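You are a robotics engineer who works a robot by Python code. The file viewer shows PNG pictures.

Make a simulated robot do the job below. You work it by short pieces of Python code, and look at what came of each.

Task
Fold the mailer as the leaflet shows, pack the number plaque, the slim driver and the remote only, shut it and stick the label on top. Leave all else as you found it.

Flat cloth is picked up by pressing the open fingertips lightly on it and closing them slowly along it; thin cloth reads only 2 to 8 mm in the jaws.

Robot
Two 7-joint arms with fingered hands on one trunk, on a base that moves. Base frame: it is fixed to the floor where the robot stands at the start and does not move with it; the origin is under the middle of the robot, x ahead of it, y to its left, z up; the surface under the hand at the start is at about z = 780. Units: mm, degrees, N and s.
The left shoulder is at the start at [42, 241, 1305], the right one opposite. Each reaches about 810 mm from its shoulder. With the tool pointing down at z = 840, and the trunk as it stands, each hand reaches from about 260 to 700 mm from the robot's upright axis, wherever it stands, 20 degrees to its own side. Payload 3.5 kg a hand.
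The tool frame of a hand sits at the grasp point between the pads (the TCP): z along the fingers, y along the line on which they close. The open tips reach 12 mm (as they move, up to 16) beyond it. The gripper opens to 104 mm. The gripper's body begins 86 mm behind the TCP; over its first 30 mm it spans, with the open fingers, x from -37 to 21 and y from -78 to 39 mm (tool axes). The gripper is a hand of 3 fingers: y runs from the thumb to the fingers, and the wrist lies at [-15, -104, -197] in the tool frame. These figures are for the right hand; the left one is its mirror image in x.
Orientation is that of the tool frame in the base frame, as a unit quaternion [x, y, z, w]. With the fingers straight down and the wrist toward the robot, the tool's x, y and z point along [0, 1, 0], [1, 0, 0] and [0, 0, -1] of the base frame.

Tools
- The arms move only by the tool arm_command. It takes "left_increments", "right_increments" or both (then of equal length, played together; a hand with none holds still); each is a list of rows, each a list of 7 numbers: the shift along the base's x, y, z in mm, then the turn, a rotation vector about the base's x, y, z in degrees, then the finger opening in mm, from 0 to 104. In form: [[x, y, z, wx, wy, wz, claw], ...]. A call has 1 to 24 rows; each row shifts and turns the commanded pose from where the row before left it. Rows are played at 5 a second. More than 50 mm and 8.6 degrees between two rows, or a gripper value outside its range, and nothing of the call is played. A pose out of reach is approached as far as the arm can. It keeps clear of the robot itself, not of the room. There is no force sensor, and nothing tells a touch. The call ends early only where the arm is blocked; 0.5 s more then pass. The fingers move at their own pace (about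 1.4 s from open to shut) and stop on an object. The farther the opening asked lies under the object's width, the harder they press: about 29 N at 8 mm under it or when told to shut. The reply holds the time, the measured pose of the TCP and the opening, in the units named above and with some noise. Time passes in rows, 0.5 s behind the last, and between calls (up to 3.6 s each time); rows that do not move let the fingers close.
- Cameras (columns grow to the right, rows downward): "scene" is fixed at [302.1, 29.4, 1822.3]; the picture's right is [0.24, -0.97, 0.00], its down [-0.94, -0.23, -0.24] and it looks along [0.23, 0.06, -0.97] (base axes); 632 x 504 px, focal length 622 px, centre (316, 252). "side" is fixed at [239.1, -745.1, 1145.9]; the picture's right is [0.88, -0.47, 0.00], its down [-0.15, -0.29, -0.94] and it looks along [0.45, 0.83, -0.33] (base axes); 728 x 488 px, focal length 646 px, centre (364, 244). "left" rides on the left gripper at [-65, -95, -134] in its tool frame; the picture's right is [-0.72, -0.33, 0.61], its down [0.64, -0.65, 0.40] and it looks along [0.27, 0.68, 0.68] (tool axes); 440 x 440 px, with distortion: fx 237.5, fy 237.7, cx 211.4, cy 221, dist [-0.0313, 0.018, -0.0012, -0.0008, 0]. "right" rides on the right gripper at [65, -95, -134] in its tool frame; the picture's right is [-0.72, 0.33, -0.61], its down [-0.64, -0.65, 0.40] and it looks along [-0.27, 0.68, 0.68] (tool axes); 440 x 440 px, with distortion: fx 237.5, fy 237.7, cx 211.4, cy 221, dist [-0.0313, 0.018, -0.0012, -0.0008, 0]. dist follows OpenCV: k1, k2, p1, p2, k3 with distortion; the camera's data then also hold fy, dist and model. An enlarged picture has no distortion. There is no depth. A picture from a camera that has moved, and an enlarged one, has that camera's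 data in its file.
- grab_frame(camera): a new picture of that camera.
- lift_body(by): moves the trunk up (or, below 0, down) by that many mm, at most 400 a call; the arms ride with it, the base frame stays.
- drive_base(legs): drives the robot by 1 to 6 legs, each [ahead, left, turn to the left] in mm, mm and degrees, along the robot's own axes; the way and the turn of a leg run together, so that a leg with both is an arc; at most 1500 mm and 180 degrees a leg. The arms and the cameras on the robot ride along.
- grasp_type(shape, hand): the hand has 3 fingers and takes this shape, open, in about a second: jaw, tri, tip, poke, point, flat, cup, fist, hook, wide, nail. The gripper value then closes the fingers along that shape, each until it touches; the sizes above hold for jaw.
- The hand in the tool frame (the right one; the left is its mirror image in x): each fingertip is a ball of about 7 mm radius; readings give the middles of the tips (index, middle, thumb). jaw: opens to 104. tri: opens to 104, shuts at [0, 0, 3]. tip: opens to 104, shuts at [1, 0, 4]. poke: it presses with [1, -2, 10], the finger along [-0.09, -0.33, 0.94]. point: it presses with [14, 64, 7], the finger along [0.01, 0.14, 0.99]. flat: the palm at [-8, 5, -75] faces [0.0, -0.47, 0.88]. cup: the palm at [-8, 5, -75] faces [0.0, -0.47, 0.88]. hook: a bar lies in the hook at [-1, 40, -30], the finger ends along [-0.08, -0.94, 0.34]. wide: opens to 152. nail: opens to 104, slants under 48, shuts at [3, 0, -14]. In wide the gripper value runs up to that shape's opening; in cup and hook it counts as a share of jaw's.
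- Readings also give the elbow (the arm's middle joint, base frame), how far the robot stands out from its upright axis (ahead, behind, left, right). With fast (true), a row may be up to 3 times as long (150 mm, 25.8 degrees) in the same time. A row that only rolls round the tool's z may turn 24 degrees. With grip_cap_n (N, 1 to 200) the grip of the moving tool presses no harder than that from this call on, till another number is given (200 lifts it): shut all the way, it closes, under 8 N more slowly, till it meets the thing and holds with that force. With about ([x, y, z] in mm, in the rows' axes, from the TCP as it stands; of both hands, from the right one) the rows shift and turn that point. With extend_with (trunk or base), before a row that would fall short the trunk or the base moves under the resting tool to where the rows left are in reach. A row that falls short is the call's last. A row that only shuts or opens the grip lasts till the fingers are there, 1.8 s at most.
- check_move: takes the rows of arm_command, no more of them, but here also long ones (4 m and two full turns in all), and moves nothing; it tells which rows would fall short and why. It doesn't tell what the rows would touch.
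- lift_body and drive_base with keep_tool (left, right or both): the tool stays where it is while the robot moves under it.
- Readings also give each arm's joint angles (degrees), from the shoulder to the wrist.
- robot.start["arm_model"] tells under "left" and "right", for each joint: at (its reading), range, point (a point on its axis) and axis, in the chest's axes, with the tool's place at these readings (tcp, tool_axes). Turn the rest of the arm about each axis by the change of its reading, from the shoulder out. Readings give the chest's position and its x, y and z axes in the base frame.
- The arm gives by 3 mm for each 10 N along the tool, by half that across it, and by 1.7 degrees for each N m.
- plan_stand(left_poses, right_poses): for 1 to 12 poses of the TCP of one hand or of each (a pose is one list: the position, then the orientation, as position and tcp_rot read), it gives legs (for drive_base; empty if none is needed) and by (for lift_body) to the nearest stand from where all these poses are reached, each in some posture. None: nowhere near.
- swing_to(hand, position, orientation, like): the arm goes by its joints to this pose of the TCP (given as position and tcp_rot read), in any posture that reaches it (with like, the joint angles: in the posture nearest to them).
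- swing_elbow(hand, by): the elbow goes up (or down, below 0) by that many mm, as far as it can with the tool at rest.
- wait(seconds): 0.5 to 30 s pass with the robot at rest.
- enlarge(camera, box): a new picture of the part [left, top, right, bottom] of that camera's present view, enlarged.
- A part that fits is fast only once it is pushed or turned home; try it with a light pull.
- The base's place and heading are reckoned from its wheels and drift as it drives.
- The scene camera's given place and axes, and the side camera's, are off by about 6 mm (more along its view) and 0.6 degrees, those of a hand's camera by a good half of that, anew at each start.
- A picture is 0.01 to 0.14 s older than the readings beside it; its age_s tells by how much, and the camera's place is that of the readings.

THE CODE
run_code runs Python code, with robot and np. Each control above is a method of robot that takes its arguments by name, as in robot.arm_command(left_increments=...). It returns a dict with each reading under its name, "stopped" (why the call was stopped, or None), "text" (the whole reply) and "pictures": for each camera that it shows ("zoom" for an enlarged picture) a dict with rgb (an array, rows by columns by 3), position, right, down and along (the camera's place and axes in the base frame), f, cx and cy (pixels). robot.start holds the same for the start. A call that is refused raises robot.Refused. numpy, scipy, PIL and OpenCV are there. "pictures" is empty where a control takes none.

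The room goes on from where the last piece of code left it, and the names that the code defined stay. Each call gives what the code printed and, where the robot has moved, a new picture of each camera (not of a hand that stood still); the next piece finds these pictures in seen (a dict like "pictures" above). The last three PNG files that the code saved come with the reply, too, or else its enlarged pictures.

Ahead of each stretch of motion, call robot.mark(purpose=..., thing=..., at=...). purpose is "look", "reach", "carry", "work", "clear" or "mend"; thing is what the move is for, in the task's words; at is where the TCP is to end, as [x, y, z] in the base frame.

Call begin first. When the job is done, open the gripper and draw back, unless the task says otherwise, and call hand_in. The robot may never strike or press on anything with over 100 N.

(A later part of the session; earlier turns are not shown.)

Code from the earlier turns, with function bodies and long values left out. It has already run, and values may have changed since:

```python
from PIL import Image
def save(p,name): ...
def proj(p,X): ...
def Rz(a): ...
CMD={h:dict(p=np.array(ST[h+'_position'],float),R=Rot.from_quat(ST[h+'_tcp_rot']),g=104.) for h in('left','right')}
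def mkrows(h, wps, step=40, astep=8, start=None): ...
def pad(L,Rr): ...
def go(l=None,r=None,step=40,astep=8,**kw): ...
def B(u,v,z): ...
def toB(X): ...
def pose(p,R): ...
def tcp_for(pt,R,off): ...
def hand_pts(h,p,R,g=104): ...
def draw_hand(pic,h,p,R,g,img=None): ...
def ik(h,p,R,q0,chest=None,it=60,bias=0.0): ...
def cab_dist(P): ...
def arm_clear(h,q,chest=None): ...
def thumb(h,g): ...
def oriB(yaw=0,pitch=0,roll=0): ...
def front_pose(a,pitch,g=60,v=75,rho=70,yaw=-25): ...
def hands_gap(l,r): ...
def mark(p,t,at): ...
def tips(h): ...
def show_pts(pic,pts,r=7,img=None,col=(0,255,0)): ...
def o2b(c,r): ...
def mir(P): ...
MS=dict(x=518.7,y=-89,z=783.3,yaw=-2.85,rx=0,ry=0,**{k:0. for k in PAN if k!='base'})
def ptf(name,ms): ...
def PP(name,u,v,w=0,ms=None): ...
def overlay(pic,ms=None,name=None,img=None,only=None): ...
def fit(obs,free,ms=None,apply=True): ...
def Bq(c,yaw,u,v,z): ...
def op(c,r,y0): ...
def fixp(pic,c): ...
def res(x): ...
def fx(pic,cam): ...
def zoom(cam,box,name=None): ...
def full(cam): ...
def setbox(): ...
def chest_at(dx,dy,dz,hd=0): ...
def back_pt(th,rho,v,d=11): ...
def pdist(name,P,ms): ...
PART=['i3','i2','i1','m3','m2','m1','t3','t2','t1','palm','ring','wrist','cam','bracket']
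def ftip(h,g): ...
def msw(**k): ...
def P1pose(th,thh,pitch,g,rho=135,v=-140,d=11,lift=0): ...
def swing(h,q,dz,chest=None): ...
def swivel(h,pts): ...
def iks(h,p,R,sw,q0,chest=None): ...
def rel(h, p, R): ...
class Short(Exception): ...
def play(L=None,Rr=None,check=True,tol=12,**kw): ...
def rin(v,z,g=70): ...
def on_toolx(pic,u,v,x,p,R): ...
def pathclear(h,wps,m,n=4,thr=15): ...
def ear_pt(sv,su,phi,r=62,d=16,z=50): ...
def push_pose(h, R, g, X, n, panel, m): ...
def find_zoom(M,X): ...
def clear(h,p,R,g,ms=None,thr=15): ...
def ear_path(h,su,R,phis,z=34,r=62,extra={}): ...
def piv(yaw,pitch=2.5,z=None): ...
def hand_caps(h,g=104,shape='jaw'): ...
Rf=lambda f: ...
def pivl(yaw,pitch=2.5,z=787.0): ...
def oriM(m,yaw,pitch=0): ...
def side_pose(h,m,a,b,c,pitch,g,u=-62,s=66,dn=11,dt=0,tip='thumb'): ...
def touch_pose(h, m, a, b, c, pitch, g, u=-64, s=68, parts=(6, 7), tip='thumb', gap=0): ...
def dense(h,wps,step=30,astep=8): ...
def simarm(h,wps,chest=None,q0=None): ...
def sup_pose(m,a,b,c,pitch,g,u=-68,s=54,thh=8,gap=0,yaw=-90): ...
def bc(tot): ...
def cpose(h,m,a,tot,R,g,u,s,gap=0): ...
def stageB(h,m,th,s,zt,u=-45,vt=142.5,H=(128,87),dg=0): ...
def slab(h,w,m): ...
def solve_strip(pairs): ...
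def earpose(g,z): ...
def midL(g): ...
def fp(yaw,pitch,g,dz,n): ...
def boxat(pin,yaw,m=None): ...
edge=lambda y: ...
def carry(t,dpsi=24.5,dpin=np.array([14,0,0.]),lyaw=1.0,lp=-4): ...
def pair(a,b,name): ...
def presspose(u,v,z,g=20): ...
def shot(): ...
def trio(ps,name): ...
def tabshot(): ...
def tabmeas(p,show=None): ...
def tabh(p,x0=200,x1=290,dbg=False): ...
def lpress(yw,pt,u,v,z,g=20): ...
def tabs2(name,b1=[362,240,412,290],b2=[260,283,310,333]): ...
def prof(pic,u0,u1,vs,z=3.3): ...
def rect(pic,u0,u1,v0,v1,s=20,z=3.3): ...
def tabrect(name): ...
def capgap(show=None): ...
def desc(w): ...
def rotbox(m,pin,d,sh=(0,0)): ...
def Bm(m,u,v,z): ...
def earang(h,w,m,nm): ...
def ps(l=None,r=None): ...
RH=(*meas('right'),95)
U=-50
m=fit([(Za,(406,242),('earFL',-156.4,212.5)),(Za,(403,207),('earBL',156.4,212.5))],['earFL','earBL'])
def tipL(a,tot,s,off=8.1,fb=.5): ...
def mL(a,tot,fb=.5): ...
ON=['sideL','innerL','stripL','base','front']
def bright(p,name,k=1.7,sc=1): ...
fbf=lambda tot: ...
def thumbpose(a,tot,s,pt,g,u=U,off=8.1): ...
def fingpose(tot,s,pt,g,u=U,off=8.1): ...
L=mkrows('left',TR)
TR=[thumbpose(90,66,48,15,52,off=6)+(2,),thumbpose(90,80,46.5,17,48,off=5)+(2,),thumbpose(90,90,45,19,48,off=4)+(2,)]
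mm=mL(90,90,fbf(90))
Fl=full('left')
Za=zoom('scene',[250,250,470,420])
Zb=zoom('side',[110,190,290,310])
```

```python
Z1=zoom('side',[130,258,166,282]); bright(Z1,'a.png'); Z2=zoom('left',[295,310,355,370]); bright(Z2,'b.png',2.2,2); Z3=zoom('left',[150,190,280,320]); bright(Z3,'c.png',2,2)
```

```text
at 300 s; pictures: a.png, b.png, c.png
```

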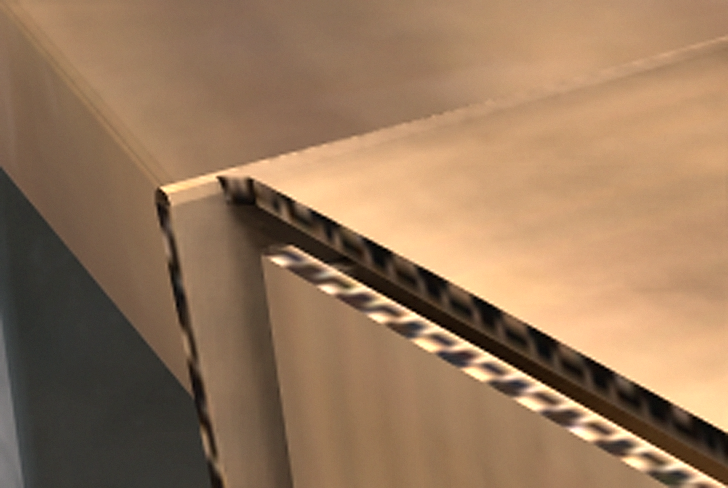

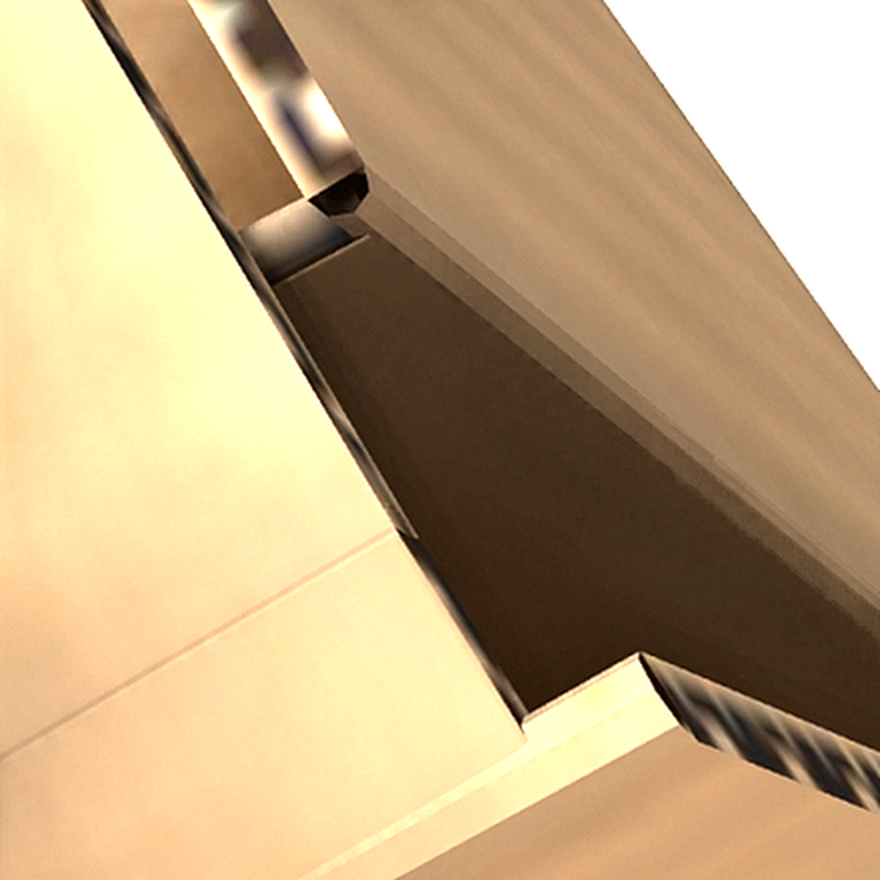

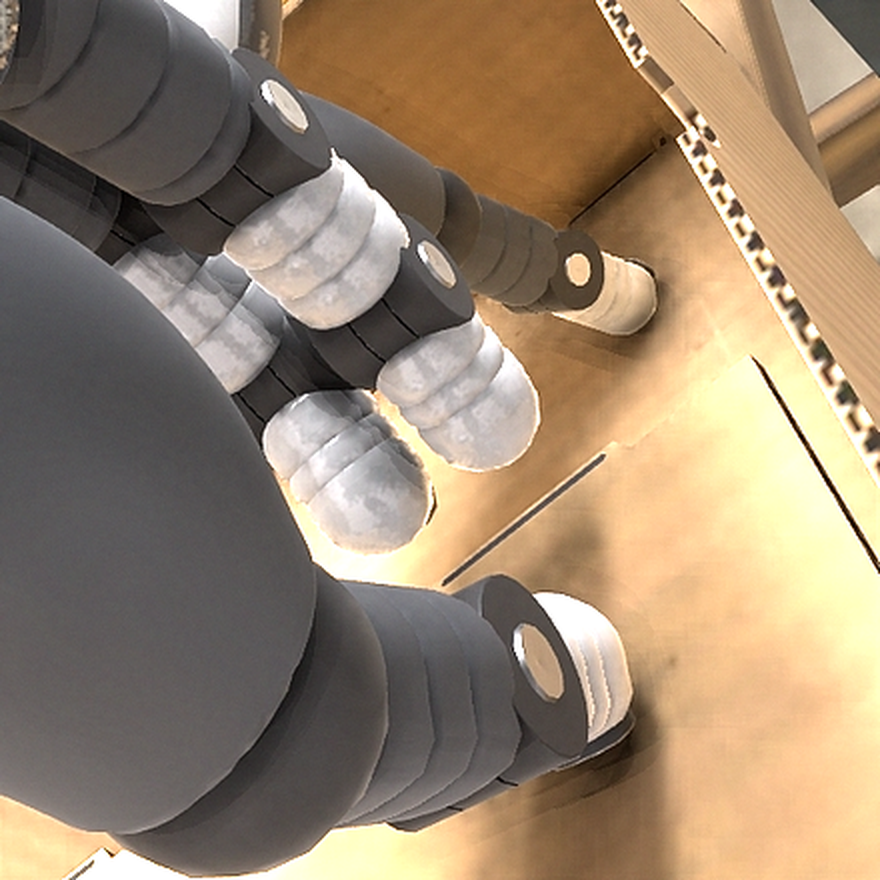

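```python
def tp_(v,z,pt,g,u=U): R=oriM(m,-90,pt); return (Bm(m,u,v,z)-R.apply(thumb('left',g)),R,g)
def fp_(v,z,pt,g,u=U): R=oriM(m,-90,pt); return (Bm(m,u,v,z)-R.apply(ftip('left',g)),R,g)
HO=[tp_(77,98,3,14)+(2,),fp_(45.5,97,-10,14)+(2,)]
for g,v,pt in((26,46,-10),(38,46.8,-10),(50,47.5,-9),(62,48.2,-7),(74,49,-5),(88,49.5,-2)): HO.append(fp_(v,97,pt,g))
def sB(th,s,zt,vt,b=85,off=7,u=U):
    v,z=tipL(90,90+th,s,off,b/(90+th)); pt=np.degrees(np.arctan2(z-zt,vt-v)); g=np.hypot(z-zt,vt-v)-14.5
    return fp_(v,z,pt,g,u),pt
def thumbgap(w):
    Hh=hand_pts('left',*w[:3]); R,t=ptf('base',m); L=R.inv().apply(Hh[:,:3]-t); v=L[:,1]; z=L[:,2]+3.3
    d=np.hypot(np.maximum(0,np.abs(v-130.3)-4),np.maximum(0,z-91.7))-Hh[:,3]
    return {PART[int(k)]:round(float(d[Hh[:,4]==k].min()),1) for k in np.unique(Hh[:,4]) if d[Hh[:,4]==k].min()<10}
for w in HO: print(np.round(toB(w[0])),w[2],thumbgap(w),hands_gap(w,RH))
SB=[]
for th,s,zt,vt in((8,77,84,150),(20,76,68,146),(33,74,54,146),(46,72,44,146),(58,69,38,146),(68,66,35,145)):
    w,pt=sB(th,s,zt,vt); SB.append(w); print(th,np.round(toB(w[0])),round(pt),round(w[2]),thumbgap(w),hands_gap(w,RH),clear('left',*w,mL(90,90+th,85/(90+th)),4)[:90])
simarm('left',HO+SB);
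```

```text
[-50.  63. 101.] 14 {} (59, 5, 9)
[-53.  59. 103.] 14 {} (51, 5, 9)
[-52.  65. 104.] 26 {} (53, 5, 9)
[-53.  72. 105.] 38 {} (56, 5, 9)
[-53.  79. 105.] 50 {} (59, 5, 9)
[-52.  85. 105.] 62 {'t3': 8.3} (63, 5, 9)
[-52.  93. 104.] 74 {'t3': 6.6} (68, 5, 9)
[-52. 100. 102.] 88 {} (71, 4, 9)
8 [-52.  99.  89.] 2 86 {'t3': 5.9, 't2': 9.3} (72, 4, 9) innerL/i3-_4 innerL/m3-_4
20 [-52.  99.  73.] 2 79 {'t3': -0.2, 't2': -2.2} (74, 5, 9) innerL/i3-_5 innerL/m3-_5 sideL/t2-_2 sideL/t3-0 stripL/t2-1 stripL/t3-3 earFL/t2-4
33 [-53. 103.  59.] 2 71 {'t3': 0.4, 't2': -1.6, 't1': 6.1} (78, 5, 2) innerL/i3-_6 innerL/m3-_6 sideL/t2-_1 sideL/t3-1 stripL/t2-2 earFL/t2-2
46 [-52. 108.  48.] 0 60 {'t3': 0.9, 't2': -1.1, 't1': -0.7} (84, 5, 2) innerL/i3-_7 innerL/m3-_7 sideL/t2-_1 sideL/t1-0 stripL/t1-1 sideL/t3-1 earFL/t2-3
58 [-53. 115.  41.] -1 48 {'t3': 1.6, 't2': -0.4, 't1': -1.1} (90, 5, 2) innerL/i3-_8 innerL/m3-_8 sideL/t1-_0 sideL/t2-_0 stripL/t1-2 sideL/t3-2 earFL/t2-4
68 [-53. 120.  37.] -3 35 {'t3': 1.3, 't2': -0.7, 't1': 0.3} (96, 5, 2) innerL/i3-_8 innerL/m3-_8 sideL/t2-_0 sideL/t1-1 sideL/t3-2 earFL/t2-3 stripL/t1-3
left [394.83 -53.02 880.76] res 0.3 [  77    8 -135  110    2  -37   84] elbow [ 468.37  260.77 1246.51] cab 386
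left [393.52 -57.5  882.88] res 0.0 [  87   -7 -140  106   27  -34   82] elbow [ 476.71  183.85 1298.54] cab 355
left [391.74 -51.35 883.92] res 0.2 [  87   -6 -140  107   26  -35   82] elbow [ 477.78  189.45 1298.76] cab 360
left [389.88 -44.9  884.96] res 0.2 [  87   -5 -140  108   25  -35   82] elbow [ 478.78  195.46 1298.86] cab 365
left [388.   -38.41 885.46] res 0.0 [  87   -3 -140  110   22  -36   83] elbow [ 479.68  207.43 1294.7 ] cab 372
left [386.08 -31.75 885.1 ] res 0.0 [  85    1 -139  112   17  -38   83] elbow [ 479.55  225.06 1286.25] cab 382
left [384.13 -24.99 884.32] res 0.0 [  83    4 -139  114   13  -38   84] elbow [ 478.09  242.61 1277.61] cab 392
left [381.96 -17.47 882.28] res 0.0 [  81    8 -139  115    6  -39   84] elbow [ 473.65  266.19 1264.57] cab 404
left [382.21 -18.34 869.21] res 0.0 [  76   12 -138  113   -3  -38   85] elbow [ 463.18  285.96 1240.21] cab 408
left [382.28 -18.6  853.4 ] res 0.0 [  73   12 -138  110   -5  -36   85] elbow [ 457.45  286.92 1226.54] cab 405
left [381.19 -14.81 838.89] res 0.0 [  71   12 -138  107   -7  -35   85] elbow [ 453.01  287.18 1216.94] cab 404
left [379.71  -9.71 827.63] res 0.3 [  70   12 -139  106   -5  -35   85] elbow [ 452.2   282.67 1213.76] cab 402
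left [378.    -3.78 820.69] res 0.3 [  70   11 -140  105   -4  -35   85] elbow [ 452.77  278.63 1213.72] cab 402
left [376.6    1.09 817.3 ] res 0.1 [  71   10 -141  104   -3  -35   84] elbow [ 453.67  276.06 1214.84] cab 402
at 300 s; pictures: none, as the robot has not moved
```

```python
mark('work','mailer: roll the left inner wall over',HO[-1][0])
go(l=HO,tol=15)
Z1=zoom('side',[130,258,166,282]); bright(Z1,'a.png'); Zb=zoom('side',[110,190,290,310],'b.png')
print([toB(t) for t in tips('left')])
```

```text
left t 302.6 [382.5 -18.1 883.7] err [ 0.54 -0.63  1.42] rot [-1.14 -0.33 -0.02] g 84.8 q [  71   18 -128  115   12  -41   64]
right t 302.6 [ 477.9 -141.1  791.1] err [5.8  1.27 6.6 ] rot [ 1.78 -0.97  0.17] g 102.3 q [ 41  45 -95  94  24 -19  27]
[array([-58.37,  49.14, 100.29]), array([-41.37,  46.66,  98.75]), array([-51.24, 149.63, 101.21])]
at 303 s; pictures: scene, left, side, a.png, b.png
```

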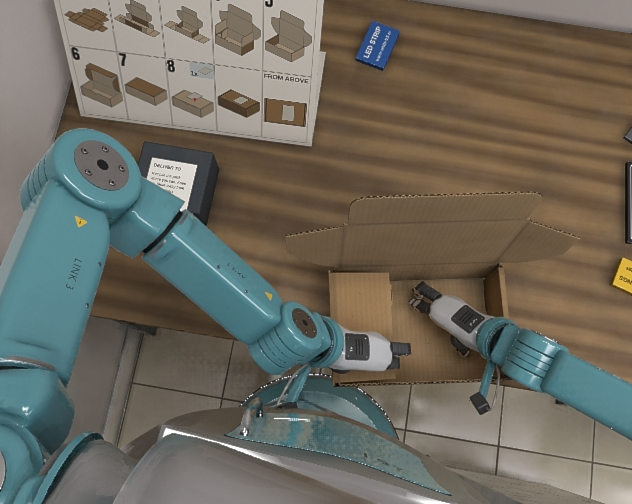

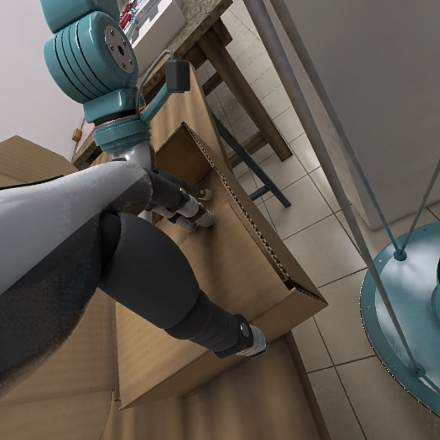

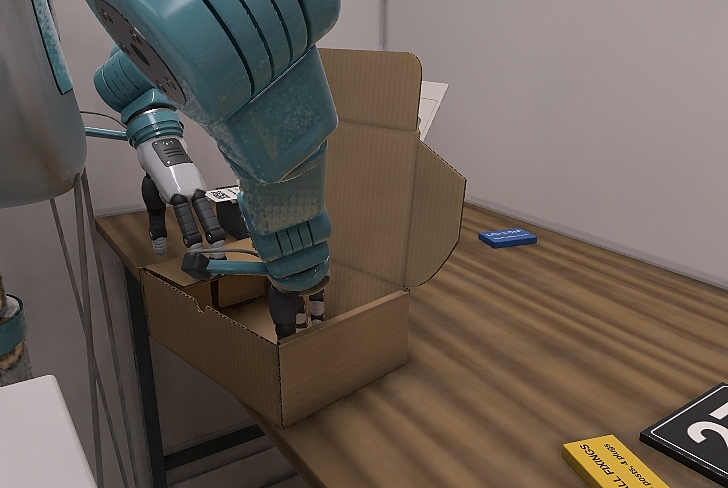

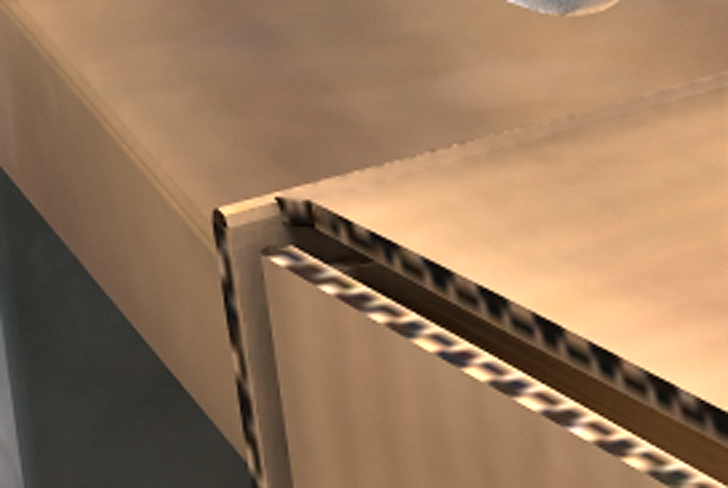

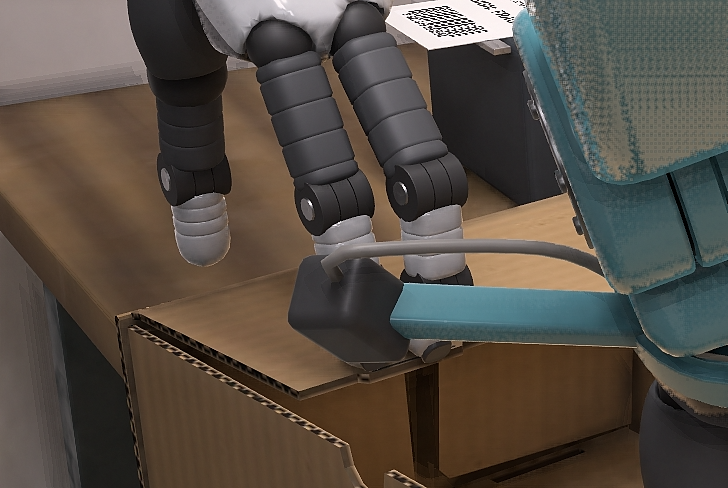

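```python
SB=[sB(th,s,zt,vt)[0] for th,s,zt,vt in((8,77,84,151),(20,75,68,147.5),(33,72,56,147.5),(46,69,46,147))]
mark('work','mailer: roll the left inner wall down',SB[-1][0])
go(l=[w+(2,) for w in SB],tol=15)
Z1=zoom('side',[130,258,166,282]); bright(Z1,'a.png'); Zb=zoom('side',[110,220,290,340],'b.png')
Fl=full('left'); c=proj(Fl,B(-84,130,91)); bright(zoom('left',[int(c[0]-35),int(c[1]-35),int(c[0]+35),int(c[1]+35)]),'c.png',2,2)
print([toB(t) for t in tips('left')])
```

```text
left t 304.9 [379.6  -7.6 831.1] err [0.32 0.62 1.39] rot [-0.82 -0.07  0.32] g 37.8 q [  62   20 -128  106    1  -34   66]
right t 304.9 [ 478.9 -142.5  791.3] err [ 6.8  -0.13  6.8 ] rot [ 1.75 -1.08 -0.09] g 102.9 q [ 40  45 -95  94  23 -19  27]
[array([-58.19,  84.59,  48.43]), array([-40.69,  84.38,  47.99]), array([-52.57, 134.42,  47.73])]
at 305 s; pictures: scene, left, side, a.png, b.png, c.png
```

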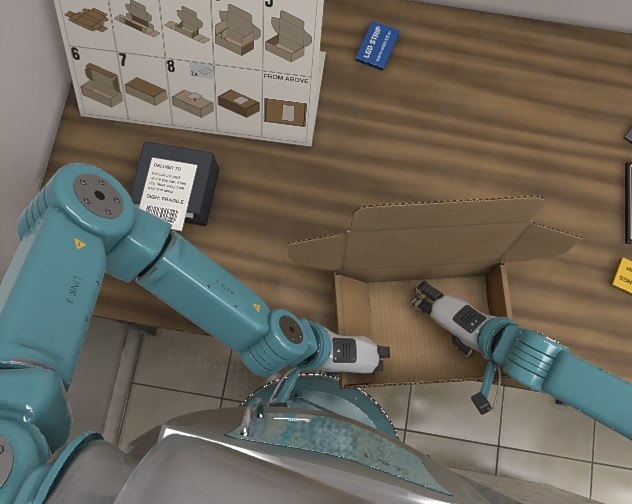

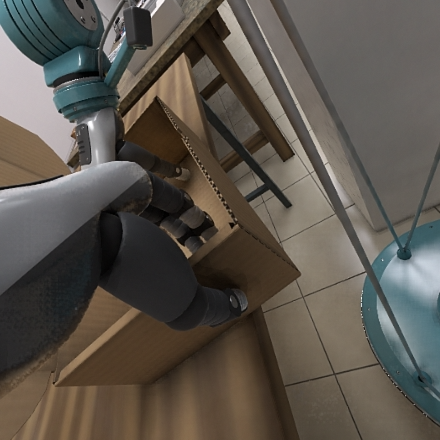

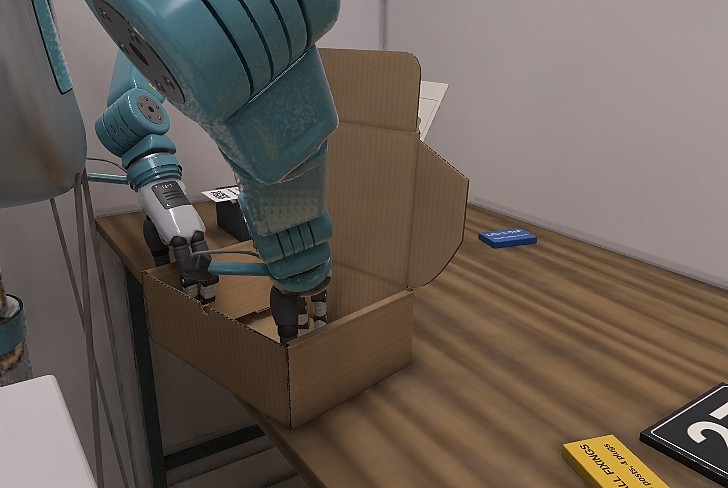

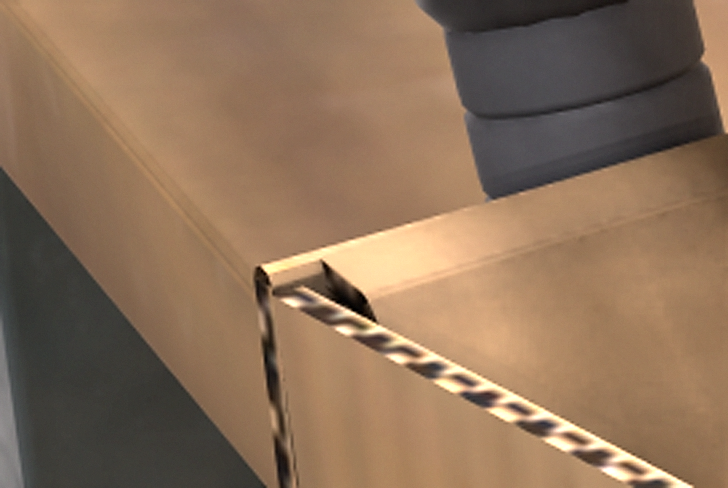

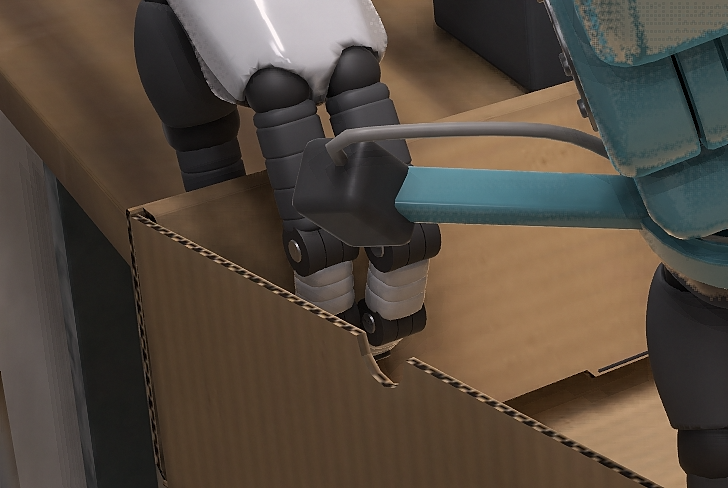

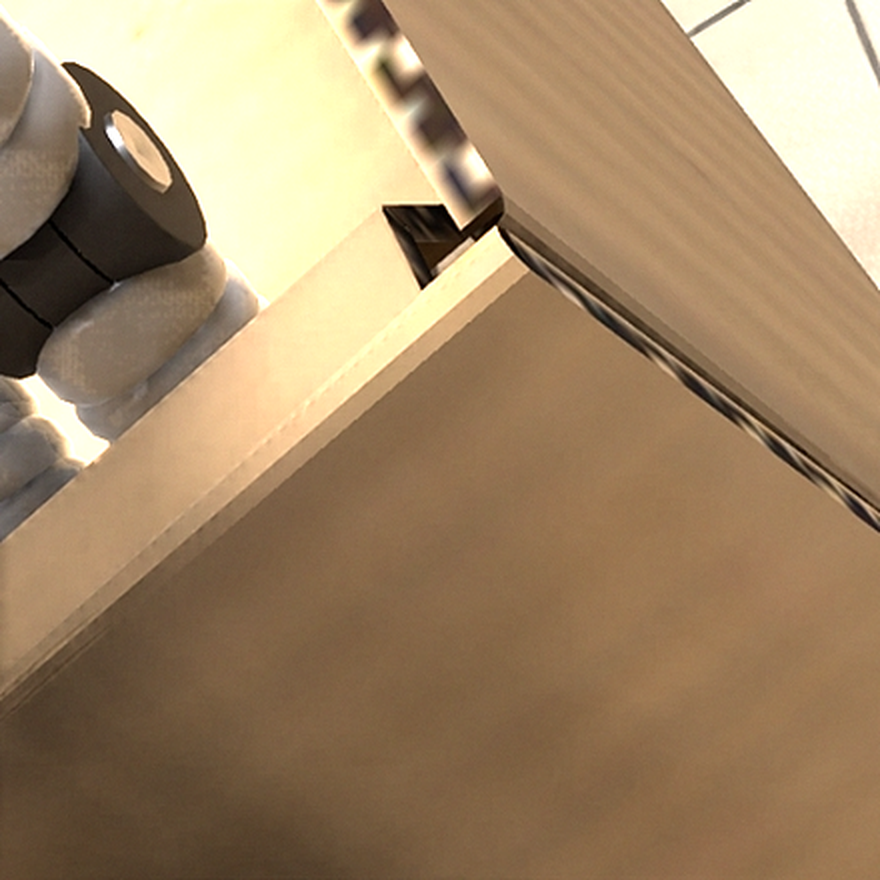

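```python
Za=zoom('scene',[270,180,590,420],'a.png'); Zb=zoom('side',[110,200,450,440],'b.png'); Fr=full('right'); save(Fr,'c.png')
```

```text
at 305 s; pictures: a.png, b.png, c.png
```

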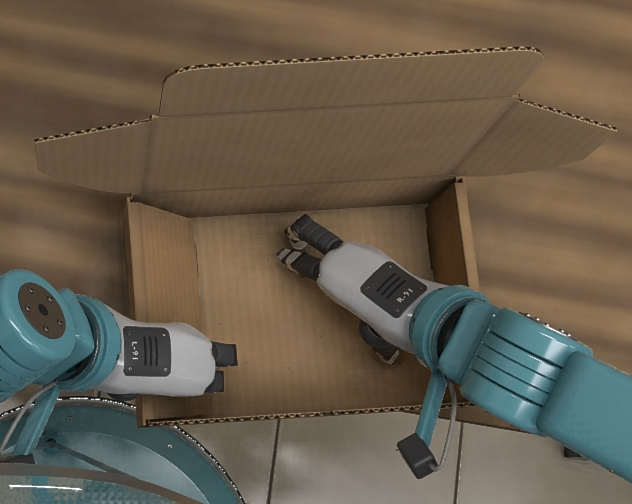

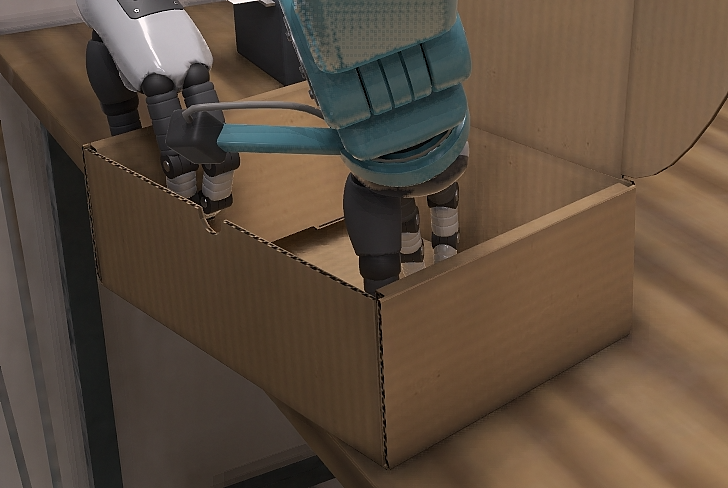

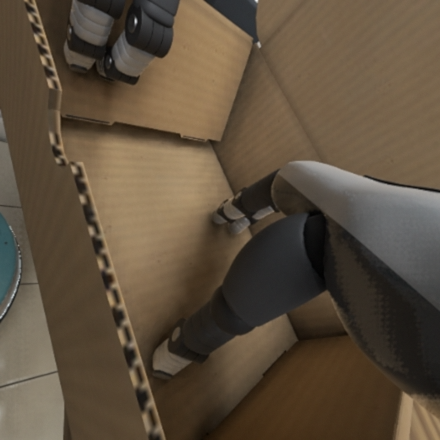

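```python
obs=[(Za,(140,426),('base',-88,133.2,88)),(Za,(127,197),('base',88,133.2,88)),(Za,(463,177),('base',88,-133.2,88)),(Za,(519,96),('lid',344,-122.5)),(Za,(153,116),('lid',344,122.5)),
(Zb,(388,468),('base',-88,-134,-2)),(Zb,(632,332),('base',88,-134,-2)),(Zb,(379,298),('base',-88,-133.2,88)),(Zb,(84,146),('base',-88,133.2,88)),(Zb,(634,184),('base',88,-133.2,88))]
MS.update(back=88); m=fit(obs,['x','y','yaw','lid']); setbox(); nv=Rz(m['yaw']).apply([0,1,0])
print([toB(t) for t in tips('left')],toB(CMD['left']['p']))
def lp_(v,z,pt,g,u=-50): return (Bm(m,u,v,z),oriM(m,-90,pt),g)
for w in(lp_(118,40,-3,44),lp_(122,32,-6,30),lp_(123,31,-6,22),lp_(129,31,12,8)): print(thumbgap(w),[np.round(toB(w[0]+w[1].apply(x))) for x in(ftip('left',w[2]),thumb('left',w[2]))],clear('left',*w,mL(90,166,.58),5)[:100])
```

```text
{'x': 462.9, 'y': -105.0, 'yaw': 17.7, 'lid': -3.0} res mm [3.46 1.07 0.38 0.89 1.5  1.36 0.73 0.52 1.78 0.15]
[array([-56.68,  92.34,  48.43]), array([-39.19,  91.65,  47.99]), array([-49.71, 142.  ,  47.73])] [-50.31 117.56  49.71]
{'t3': 3.0, 't2': 1.0, 't1': 0.2} [array([-48.,  89.,  35.]), array([-50., 148.,  40.])] sideL/t1-1 sideL/t2-1 sideL/t3-3 stripL/t1-4
{'t3': 0.3, 't2': -1.7, 't1': -1.5} [array([-48., 100.,  26.]), array([-50., 145.,  32.])] innerL/i3-_5 innerL/m3-_5 sideL/t2-_1 sideL/t1-_1 sideL/t3-1 stripL/t1+2 earFL/t2-3
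{'t3': -1.8, 't2': -3.8, 't1': -2.0} [array([-47., 105.,  26.]), array([-50., 142.,  31.])] innerL/i3+_8 innerL/m3+_8 sideL/t2-_4 sideL/t1-_2 sideL/t3-_2 earFL/t2-0 stripL/t1+2
{'i3': 0.8, 'i2': 7.5, 'i1': 7.8, 'm3': 0.8, 'm2': 7.5, 'm1': 7.8, 't3': -3.0, 't2': 2.7} [array([-48., 118.,  30.]), array([-50., 140.,  27.])] innerL/i2+_8 innerL/m2+_8 innerL/i3+_8 innerL/m3+_8 sideL/t3-_3 earFL/m3+0 earFL/t3-1
at 305 s; pictures: none, as the robot has not moved
```

```python
path=[lp_(119,41,-3,44)+(2,),lp_(123,33,-5,30)+(2,),lp_(125,32,-5,0)+(3,)]
mark('work','mailer: squeeze the left inner wall shut',path[-1][0])
go(l=path,tol=15)
print([toB(t) for t in tips('left')])
def ltabs(name,cam='right'):
    P=full(cam); out=[]
    for (u0,u1) in((-75,-25),(20,70)):
        c=proj(P,B((u0+u1)/2,118,3.3)); Z=zoom(cam,[max(0,int(c[0]-36)),max(0,int(c[1]-36)),int(c[0]+36),int(c[1]+36)]); out.append(rect(Z,u0,u1,104,134,s=14)[::-1])
    im=np.hstack(out); im=255*(np.clip(im/150,0,1))**0.8; Image.fromarray(im.astype(np.uint8)).save(name); return toB(P['position'])
print(ltabs('b.png')); Z1=zoom('side',[130,258,166,282]); bright(Z1,'a.png')
```

```text
left t 307.5 [378.2  -3.  815. ] err [ 0.88 -1.96  3.  ] rot [-1.   -0.36  0.17] g 27.5 q [  63   16 -130  103    8  -37   65]
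right t 307.5 [ 478.9 -142.5  791.3] err [ 6.8  -0.13  6.8 ] rot [ 1.75 -1.08 -0.09] g 102.9 q [ 40  45 -95  94  23 -19  27]
[array([-55.38, 101.27,  29.5 ]), array([-38.19, 101.45,  30.62]), array([-49.5 , 140.05,  34.38])]
[-109.7   -48.11  140.49]
at 308 s; pictures: scene, left, side, b.png, a.png
```

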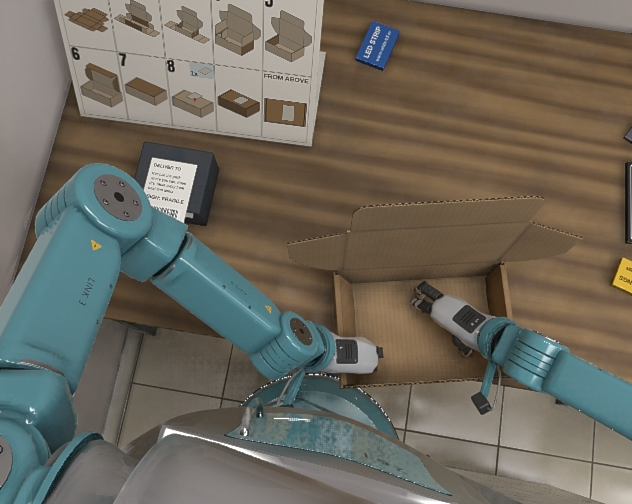

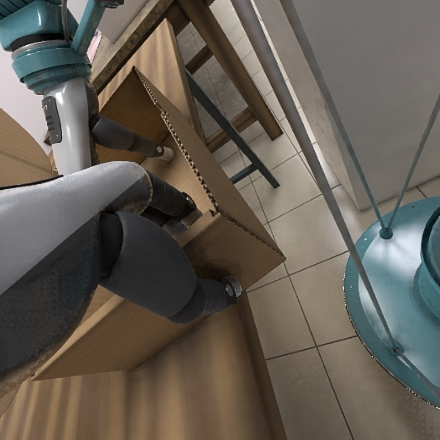

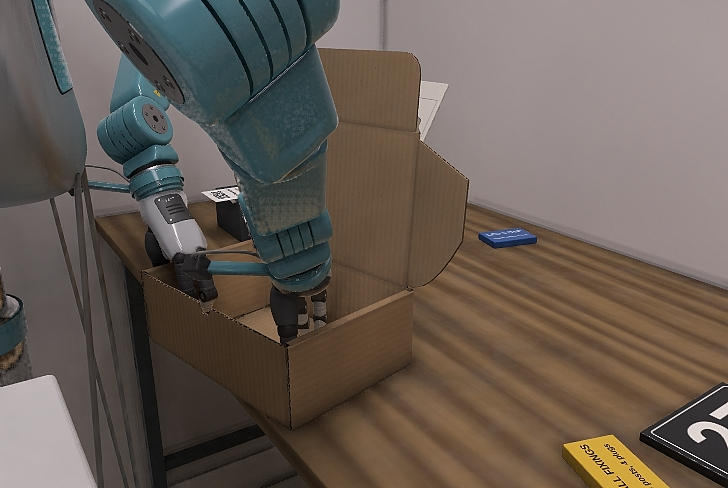

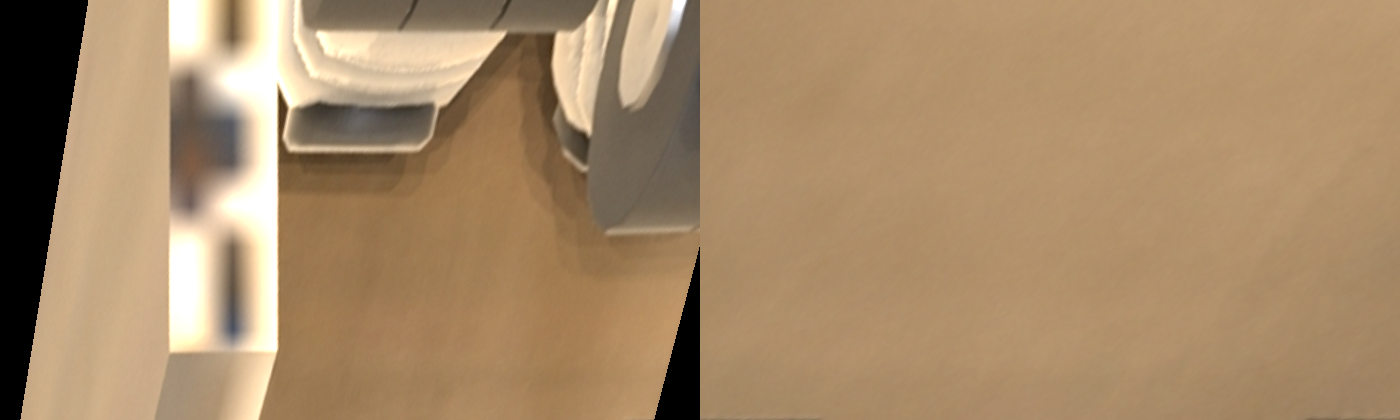

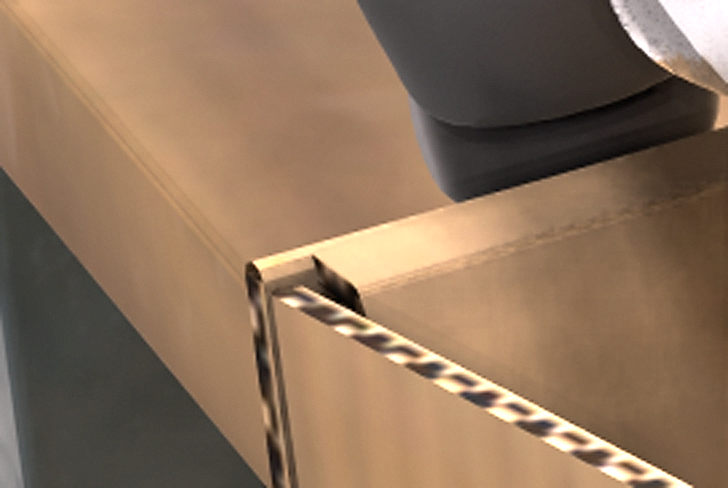

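```python
path=[lp_(127,33,4,0)+(3,),lp_(130,34,14,0)+(4,)]
mark('work','mailer: ease the left tabs over the floor to the slots',path[-1][0])
go(l=path,tol=15)
print([toB(t) for t in tips('left')])
Z1=zoom('side',[130,258,166,282]); bright(Z1,'a.png'); Zr=zoom('right',[50,20,250,160]); bright(Zr,'b.png',1.4,2)
```

```text
left t 309.6 [376.    5.3 812.5] err [ 0.2   1.58 -1.5 ] rot [-0.57  0.23  0.02] g 15.6 q [  44   33 -114  102  -28  -21   73]
right t 309.6 [ 478.8 -142.5  791.3] err [ 6.7  -0.13  6.8 ] rot [ 1.71 -1.19 -0.09] g 102.9 q [ 40  45 -95  94  23 -19  27]
[array([-55.62, 120.48,  33.72]), array([-37.62, 119.74,  33.48]), array([-50.74, 139.14,  31.14])]
at 310 s; pictures: scene, left, side, a.png, b.png
```

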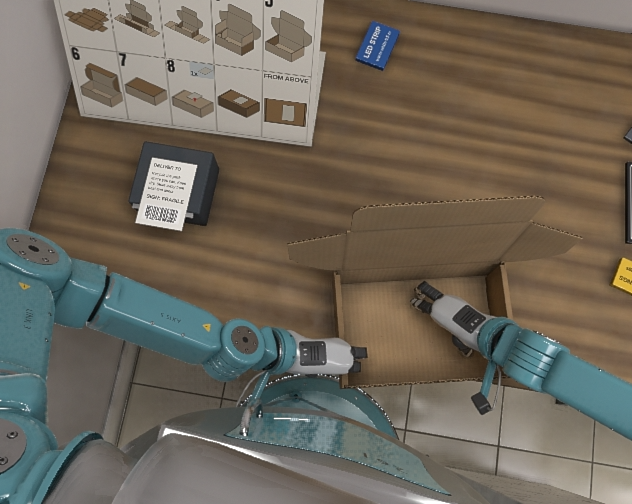

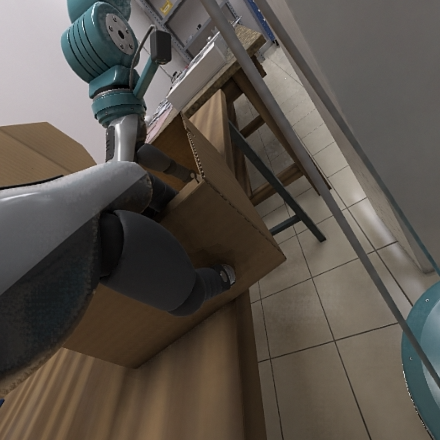

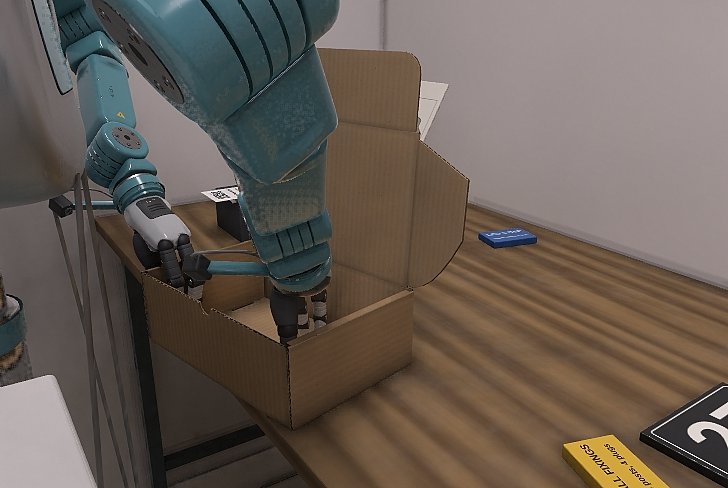

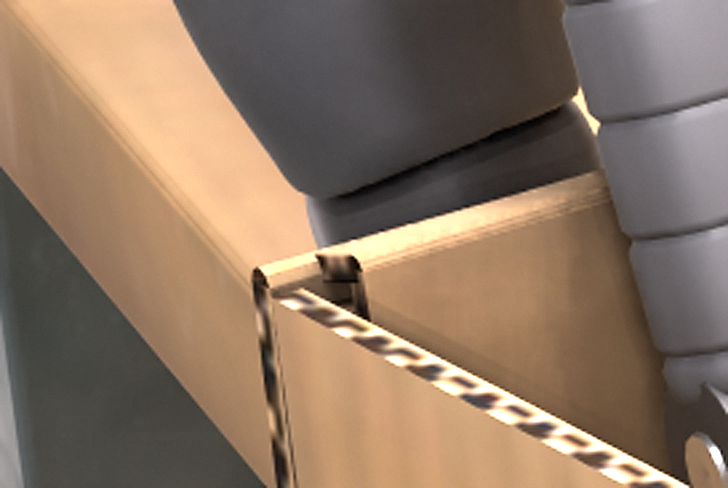

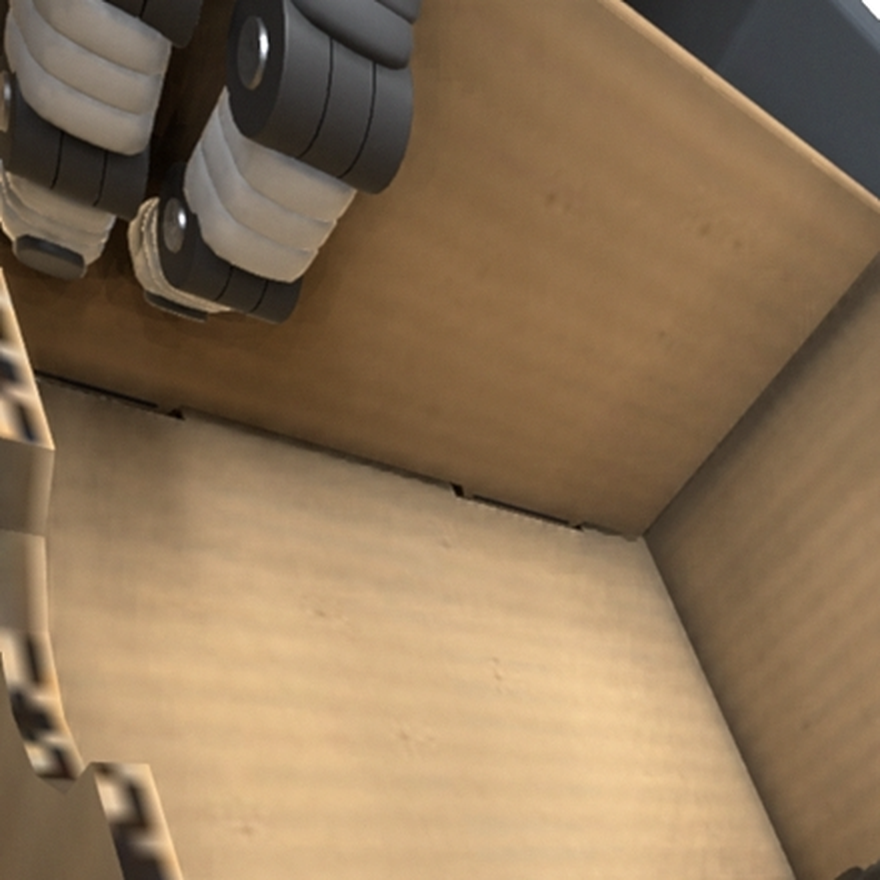

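```python
def ltab(name=None,cam='right',u0=20,u1=70):
    P=full(cam); c=proj(P,B((u0+u1)/2,125,3.3)); Z=zoom(cam,[max(0,int(c[0]-22)),max(0,int(c[1]-22)),int(c[0]+22),int(c[1]+22)]); r=rect(Z,u0,u1,116,136,s=20)[::-1]
    if name: im=255*(np.clip(r/170,0,1))**0.8; Image.fromarray(im.astype(np.uint8)).save(name)
    return r,toB(P['position'])
r0_,cp=ltab('a.png'); print(cp)
Zs=zoom('scene',[325,285,355,325]); bright(Zs,'b.png',2)
```

```text
[-109.77  -47.99  140.49]
at 310 s; pictures: a.png, b.png
```

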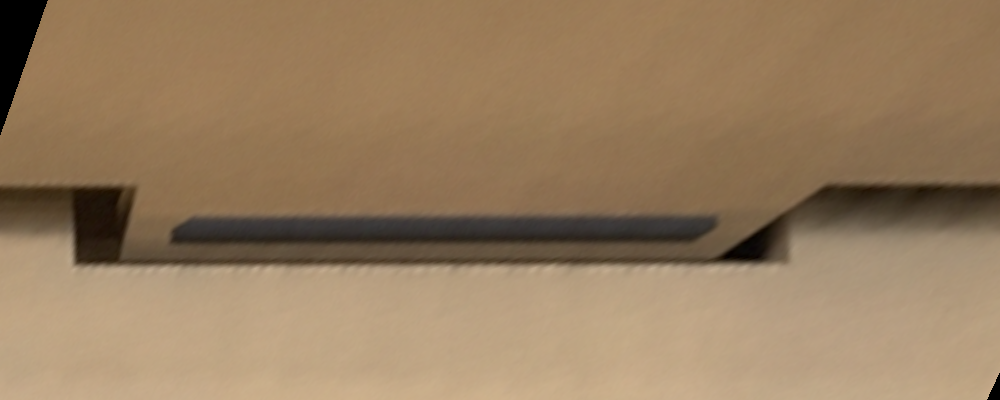

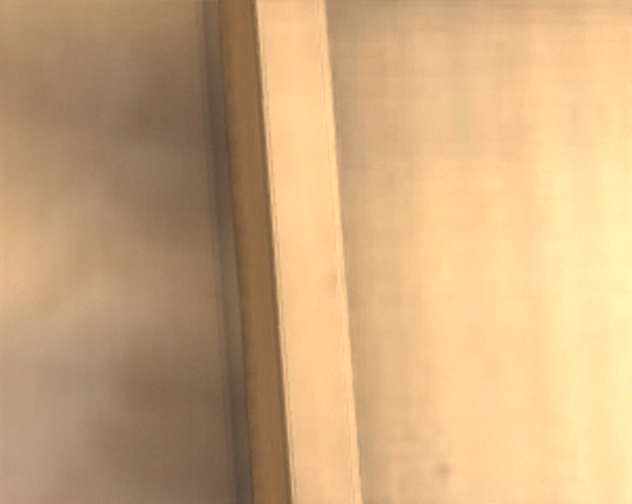

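```python
path=[lp_(128,30,3,0)+(3,),lp_(126,27,-7,0)+(3,)]
mark('work','mailer: seat the left tabs in the slots',path[-1][0])
go(l=path,tol=15)
print([toB(t) for t in tips('left')])
Z1=zoom('side',[130,258,166,282]); bright(Z1,'b.png'); r1_,cp=ltab('a.png')
```

```text
left t 311.3 [378.8   2.8 812.1] err [1.79 2.89 5.1 ] rot [-1.07 -0.11  0.19] g 12.4 q [  64   15 -131  103   11  -37   64]
right t 311.3 [ 478.8 -142.4  791.2] err [ 6.7  -0.03  6.7 ] rot [ 1.86 -1.11 -0.09] g 102.9 q [ 40  45 -95  94  24 -19  27]
[array([-53.4 , 120.54,  30.22]), array([-36.19, 119.13,  31.71]), array([-48.76, 138.39,  30.85])]
at 311 s; pictures: scene, left, side, b.png, a.png
```

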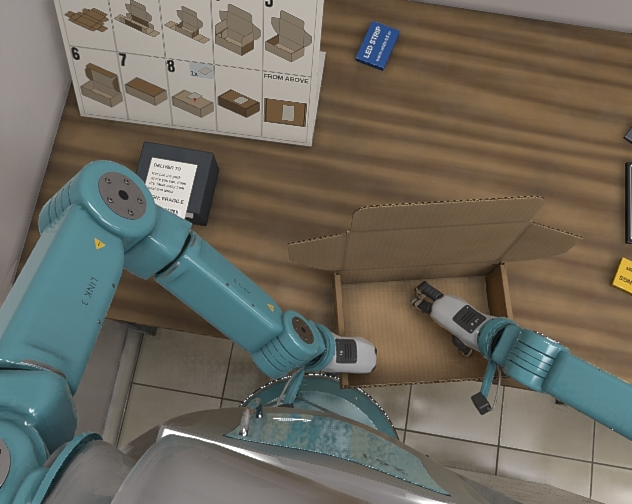

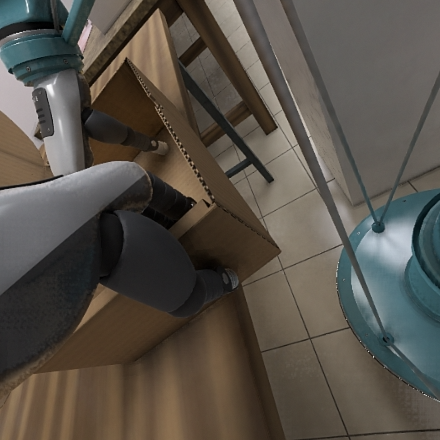

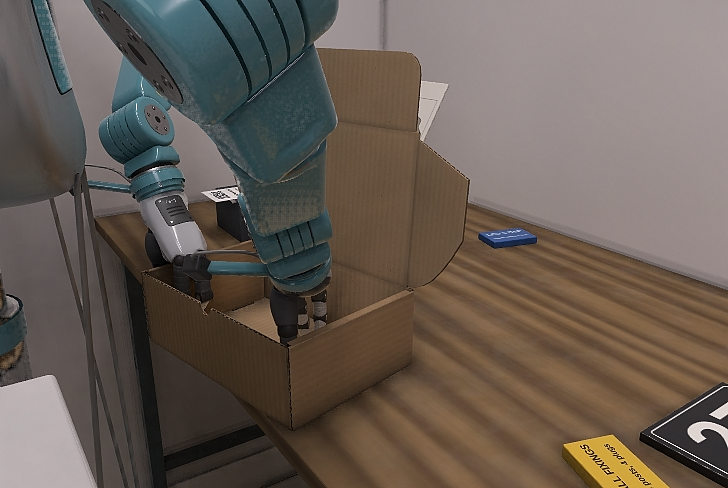

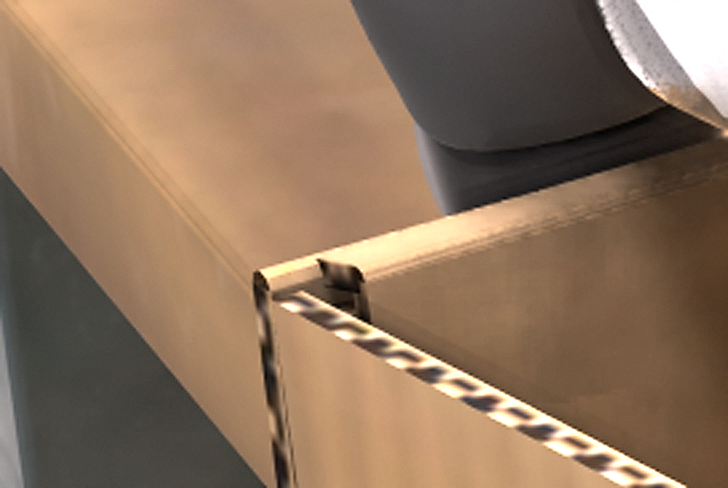

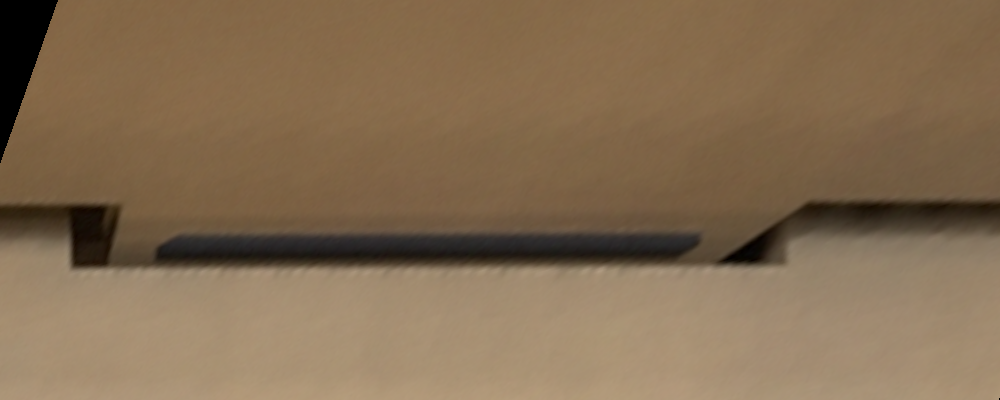

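```python
path=[lp_(127,20,-9,0)+(3,)]
mark('work','mailer: seat the left tabs in the slots',path[-1][0])
go(l=path,tol=18)
print([toB(t) for t in tips('left')])
Z1=zoom('side',[130,258,166,282]); bright(Z1,'b.png'); r1_,cp=ltab('a.png')
```

```text
left t 312.2 [376.8   0.1 810.7] err [ 0.09 -0.77 10.7 ] rot [-0.96 -0.19  0.45] g 13.0 q [  63   14 -129  102   15  -39   60]
right t 312.2 [ 478.7 -142.3  791.2] err [6.6  0.07 6.7 ] rot [ 1.86 -1.11 -0.09] g 102.9 q [ 40  45 -95  94  24 -19  27]
[array([-57.2 , 120.46,  29.8 ]), array([-38.78, 117.97,  29.8 ]), array([-51.43, 137.25,  29.93])]
at 312 s; pictures: scene, side, b.png, a.png
```

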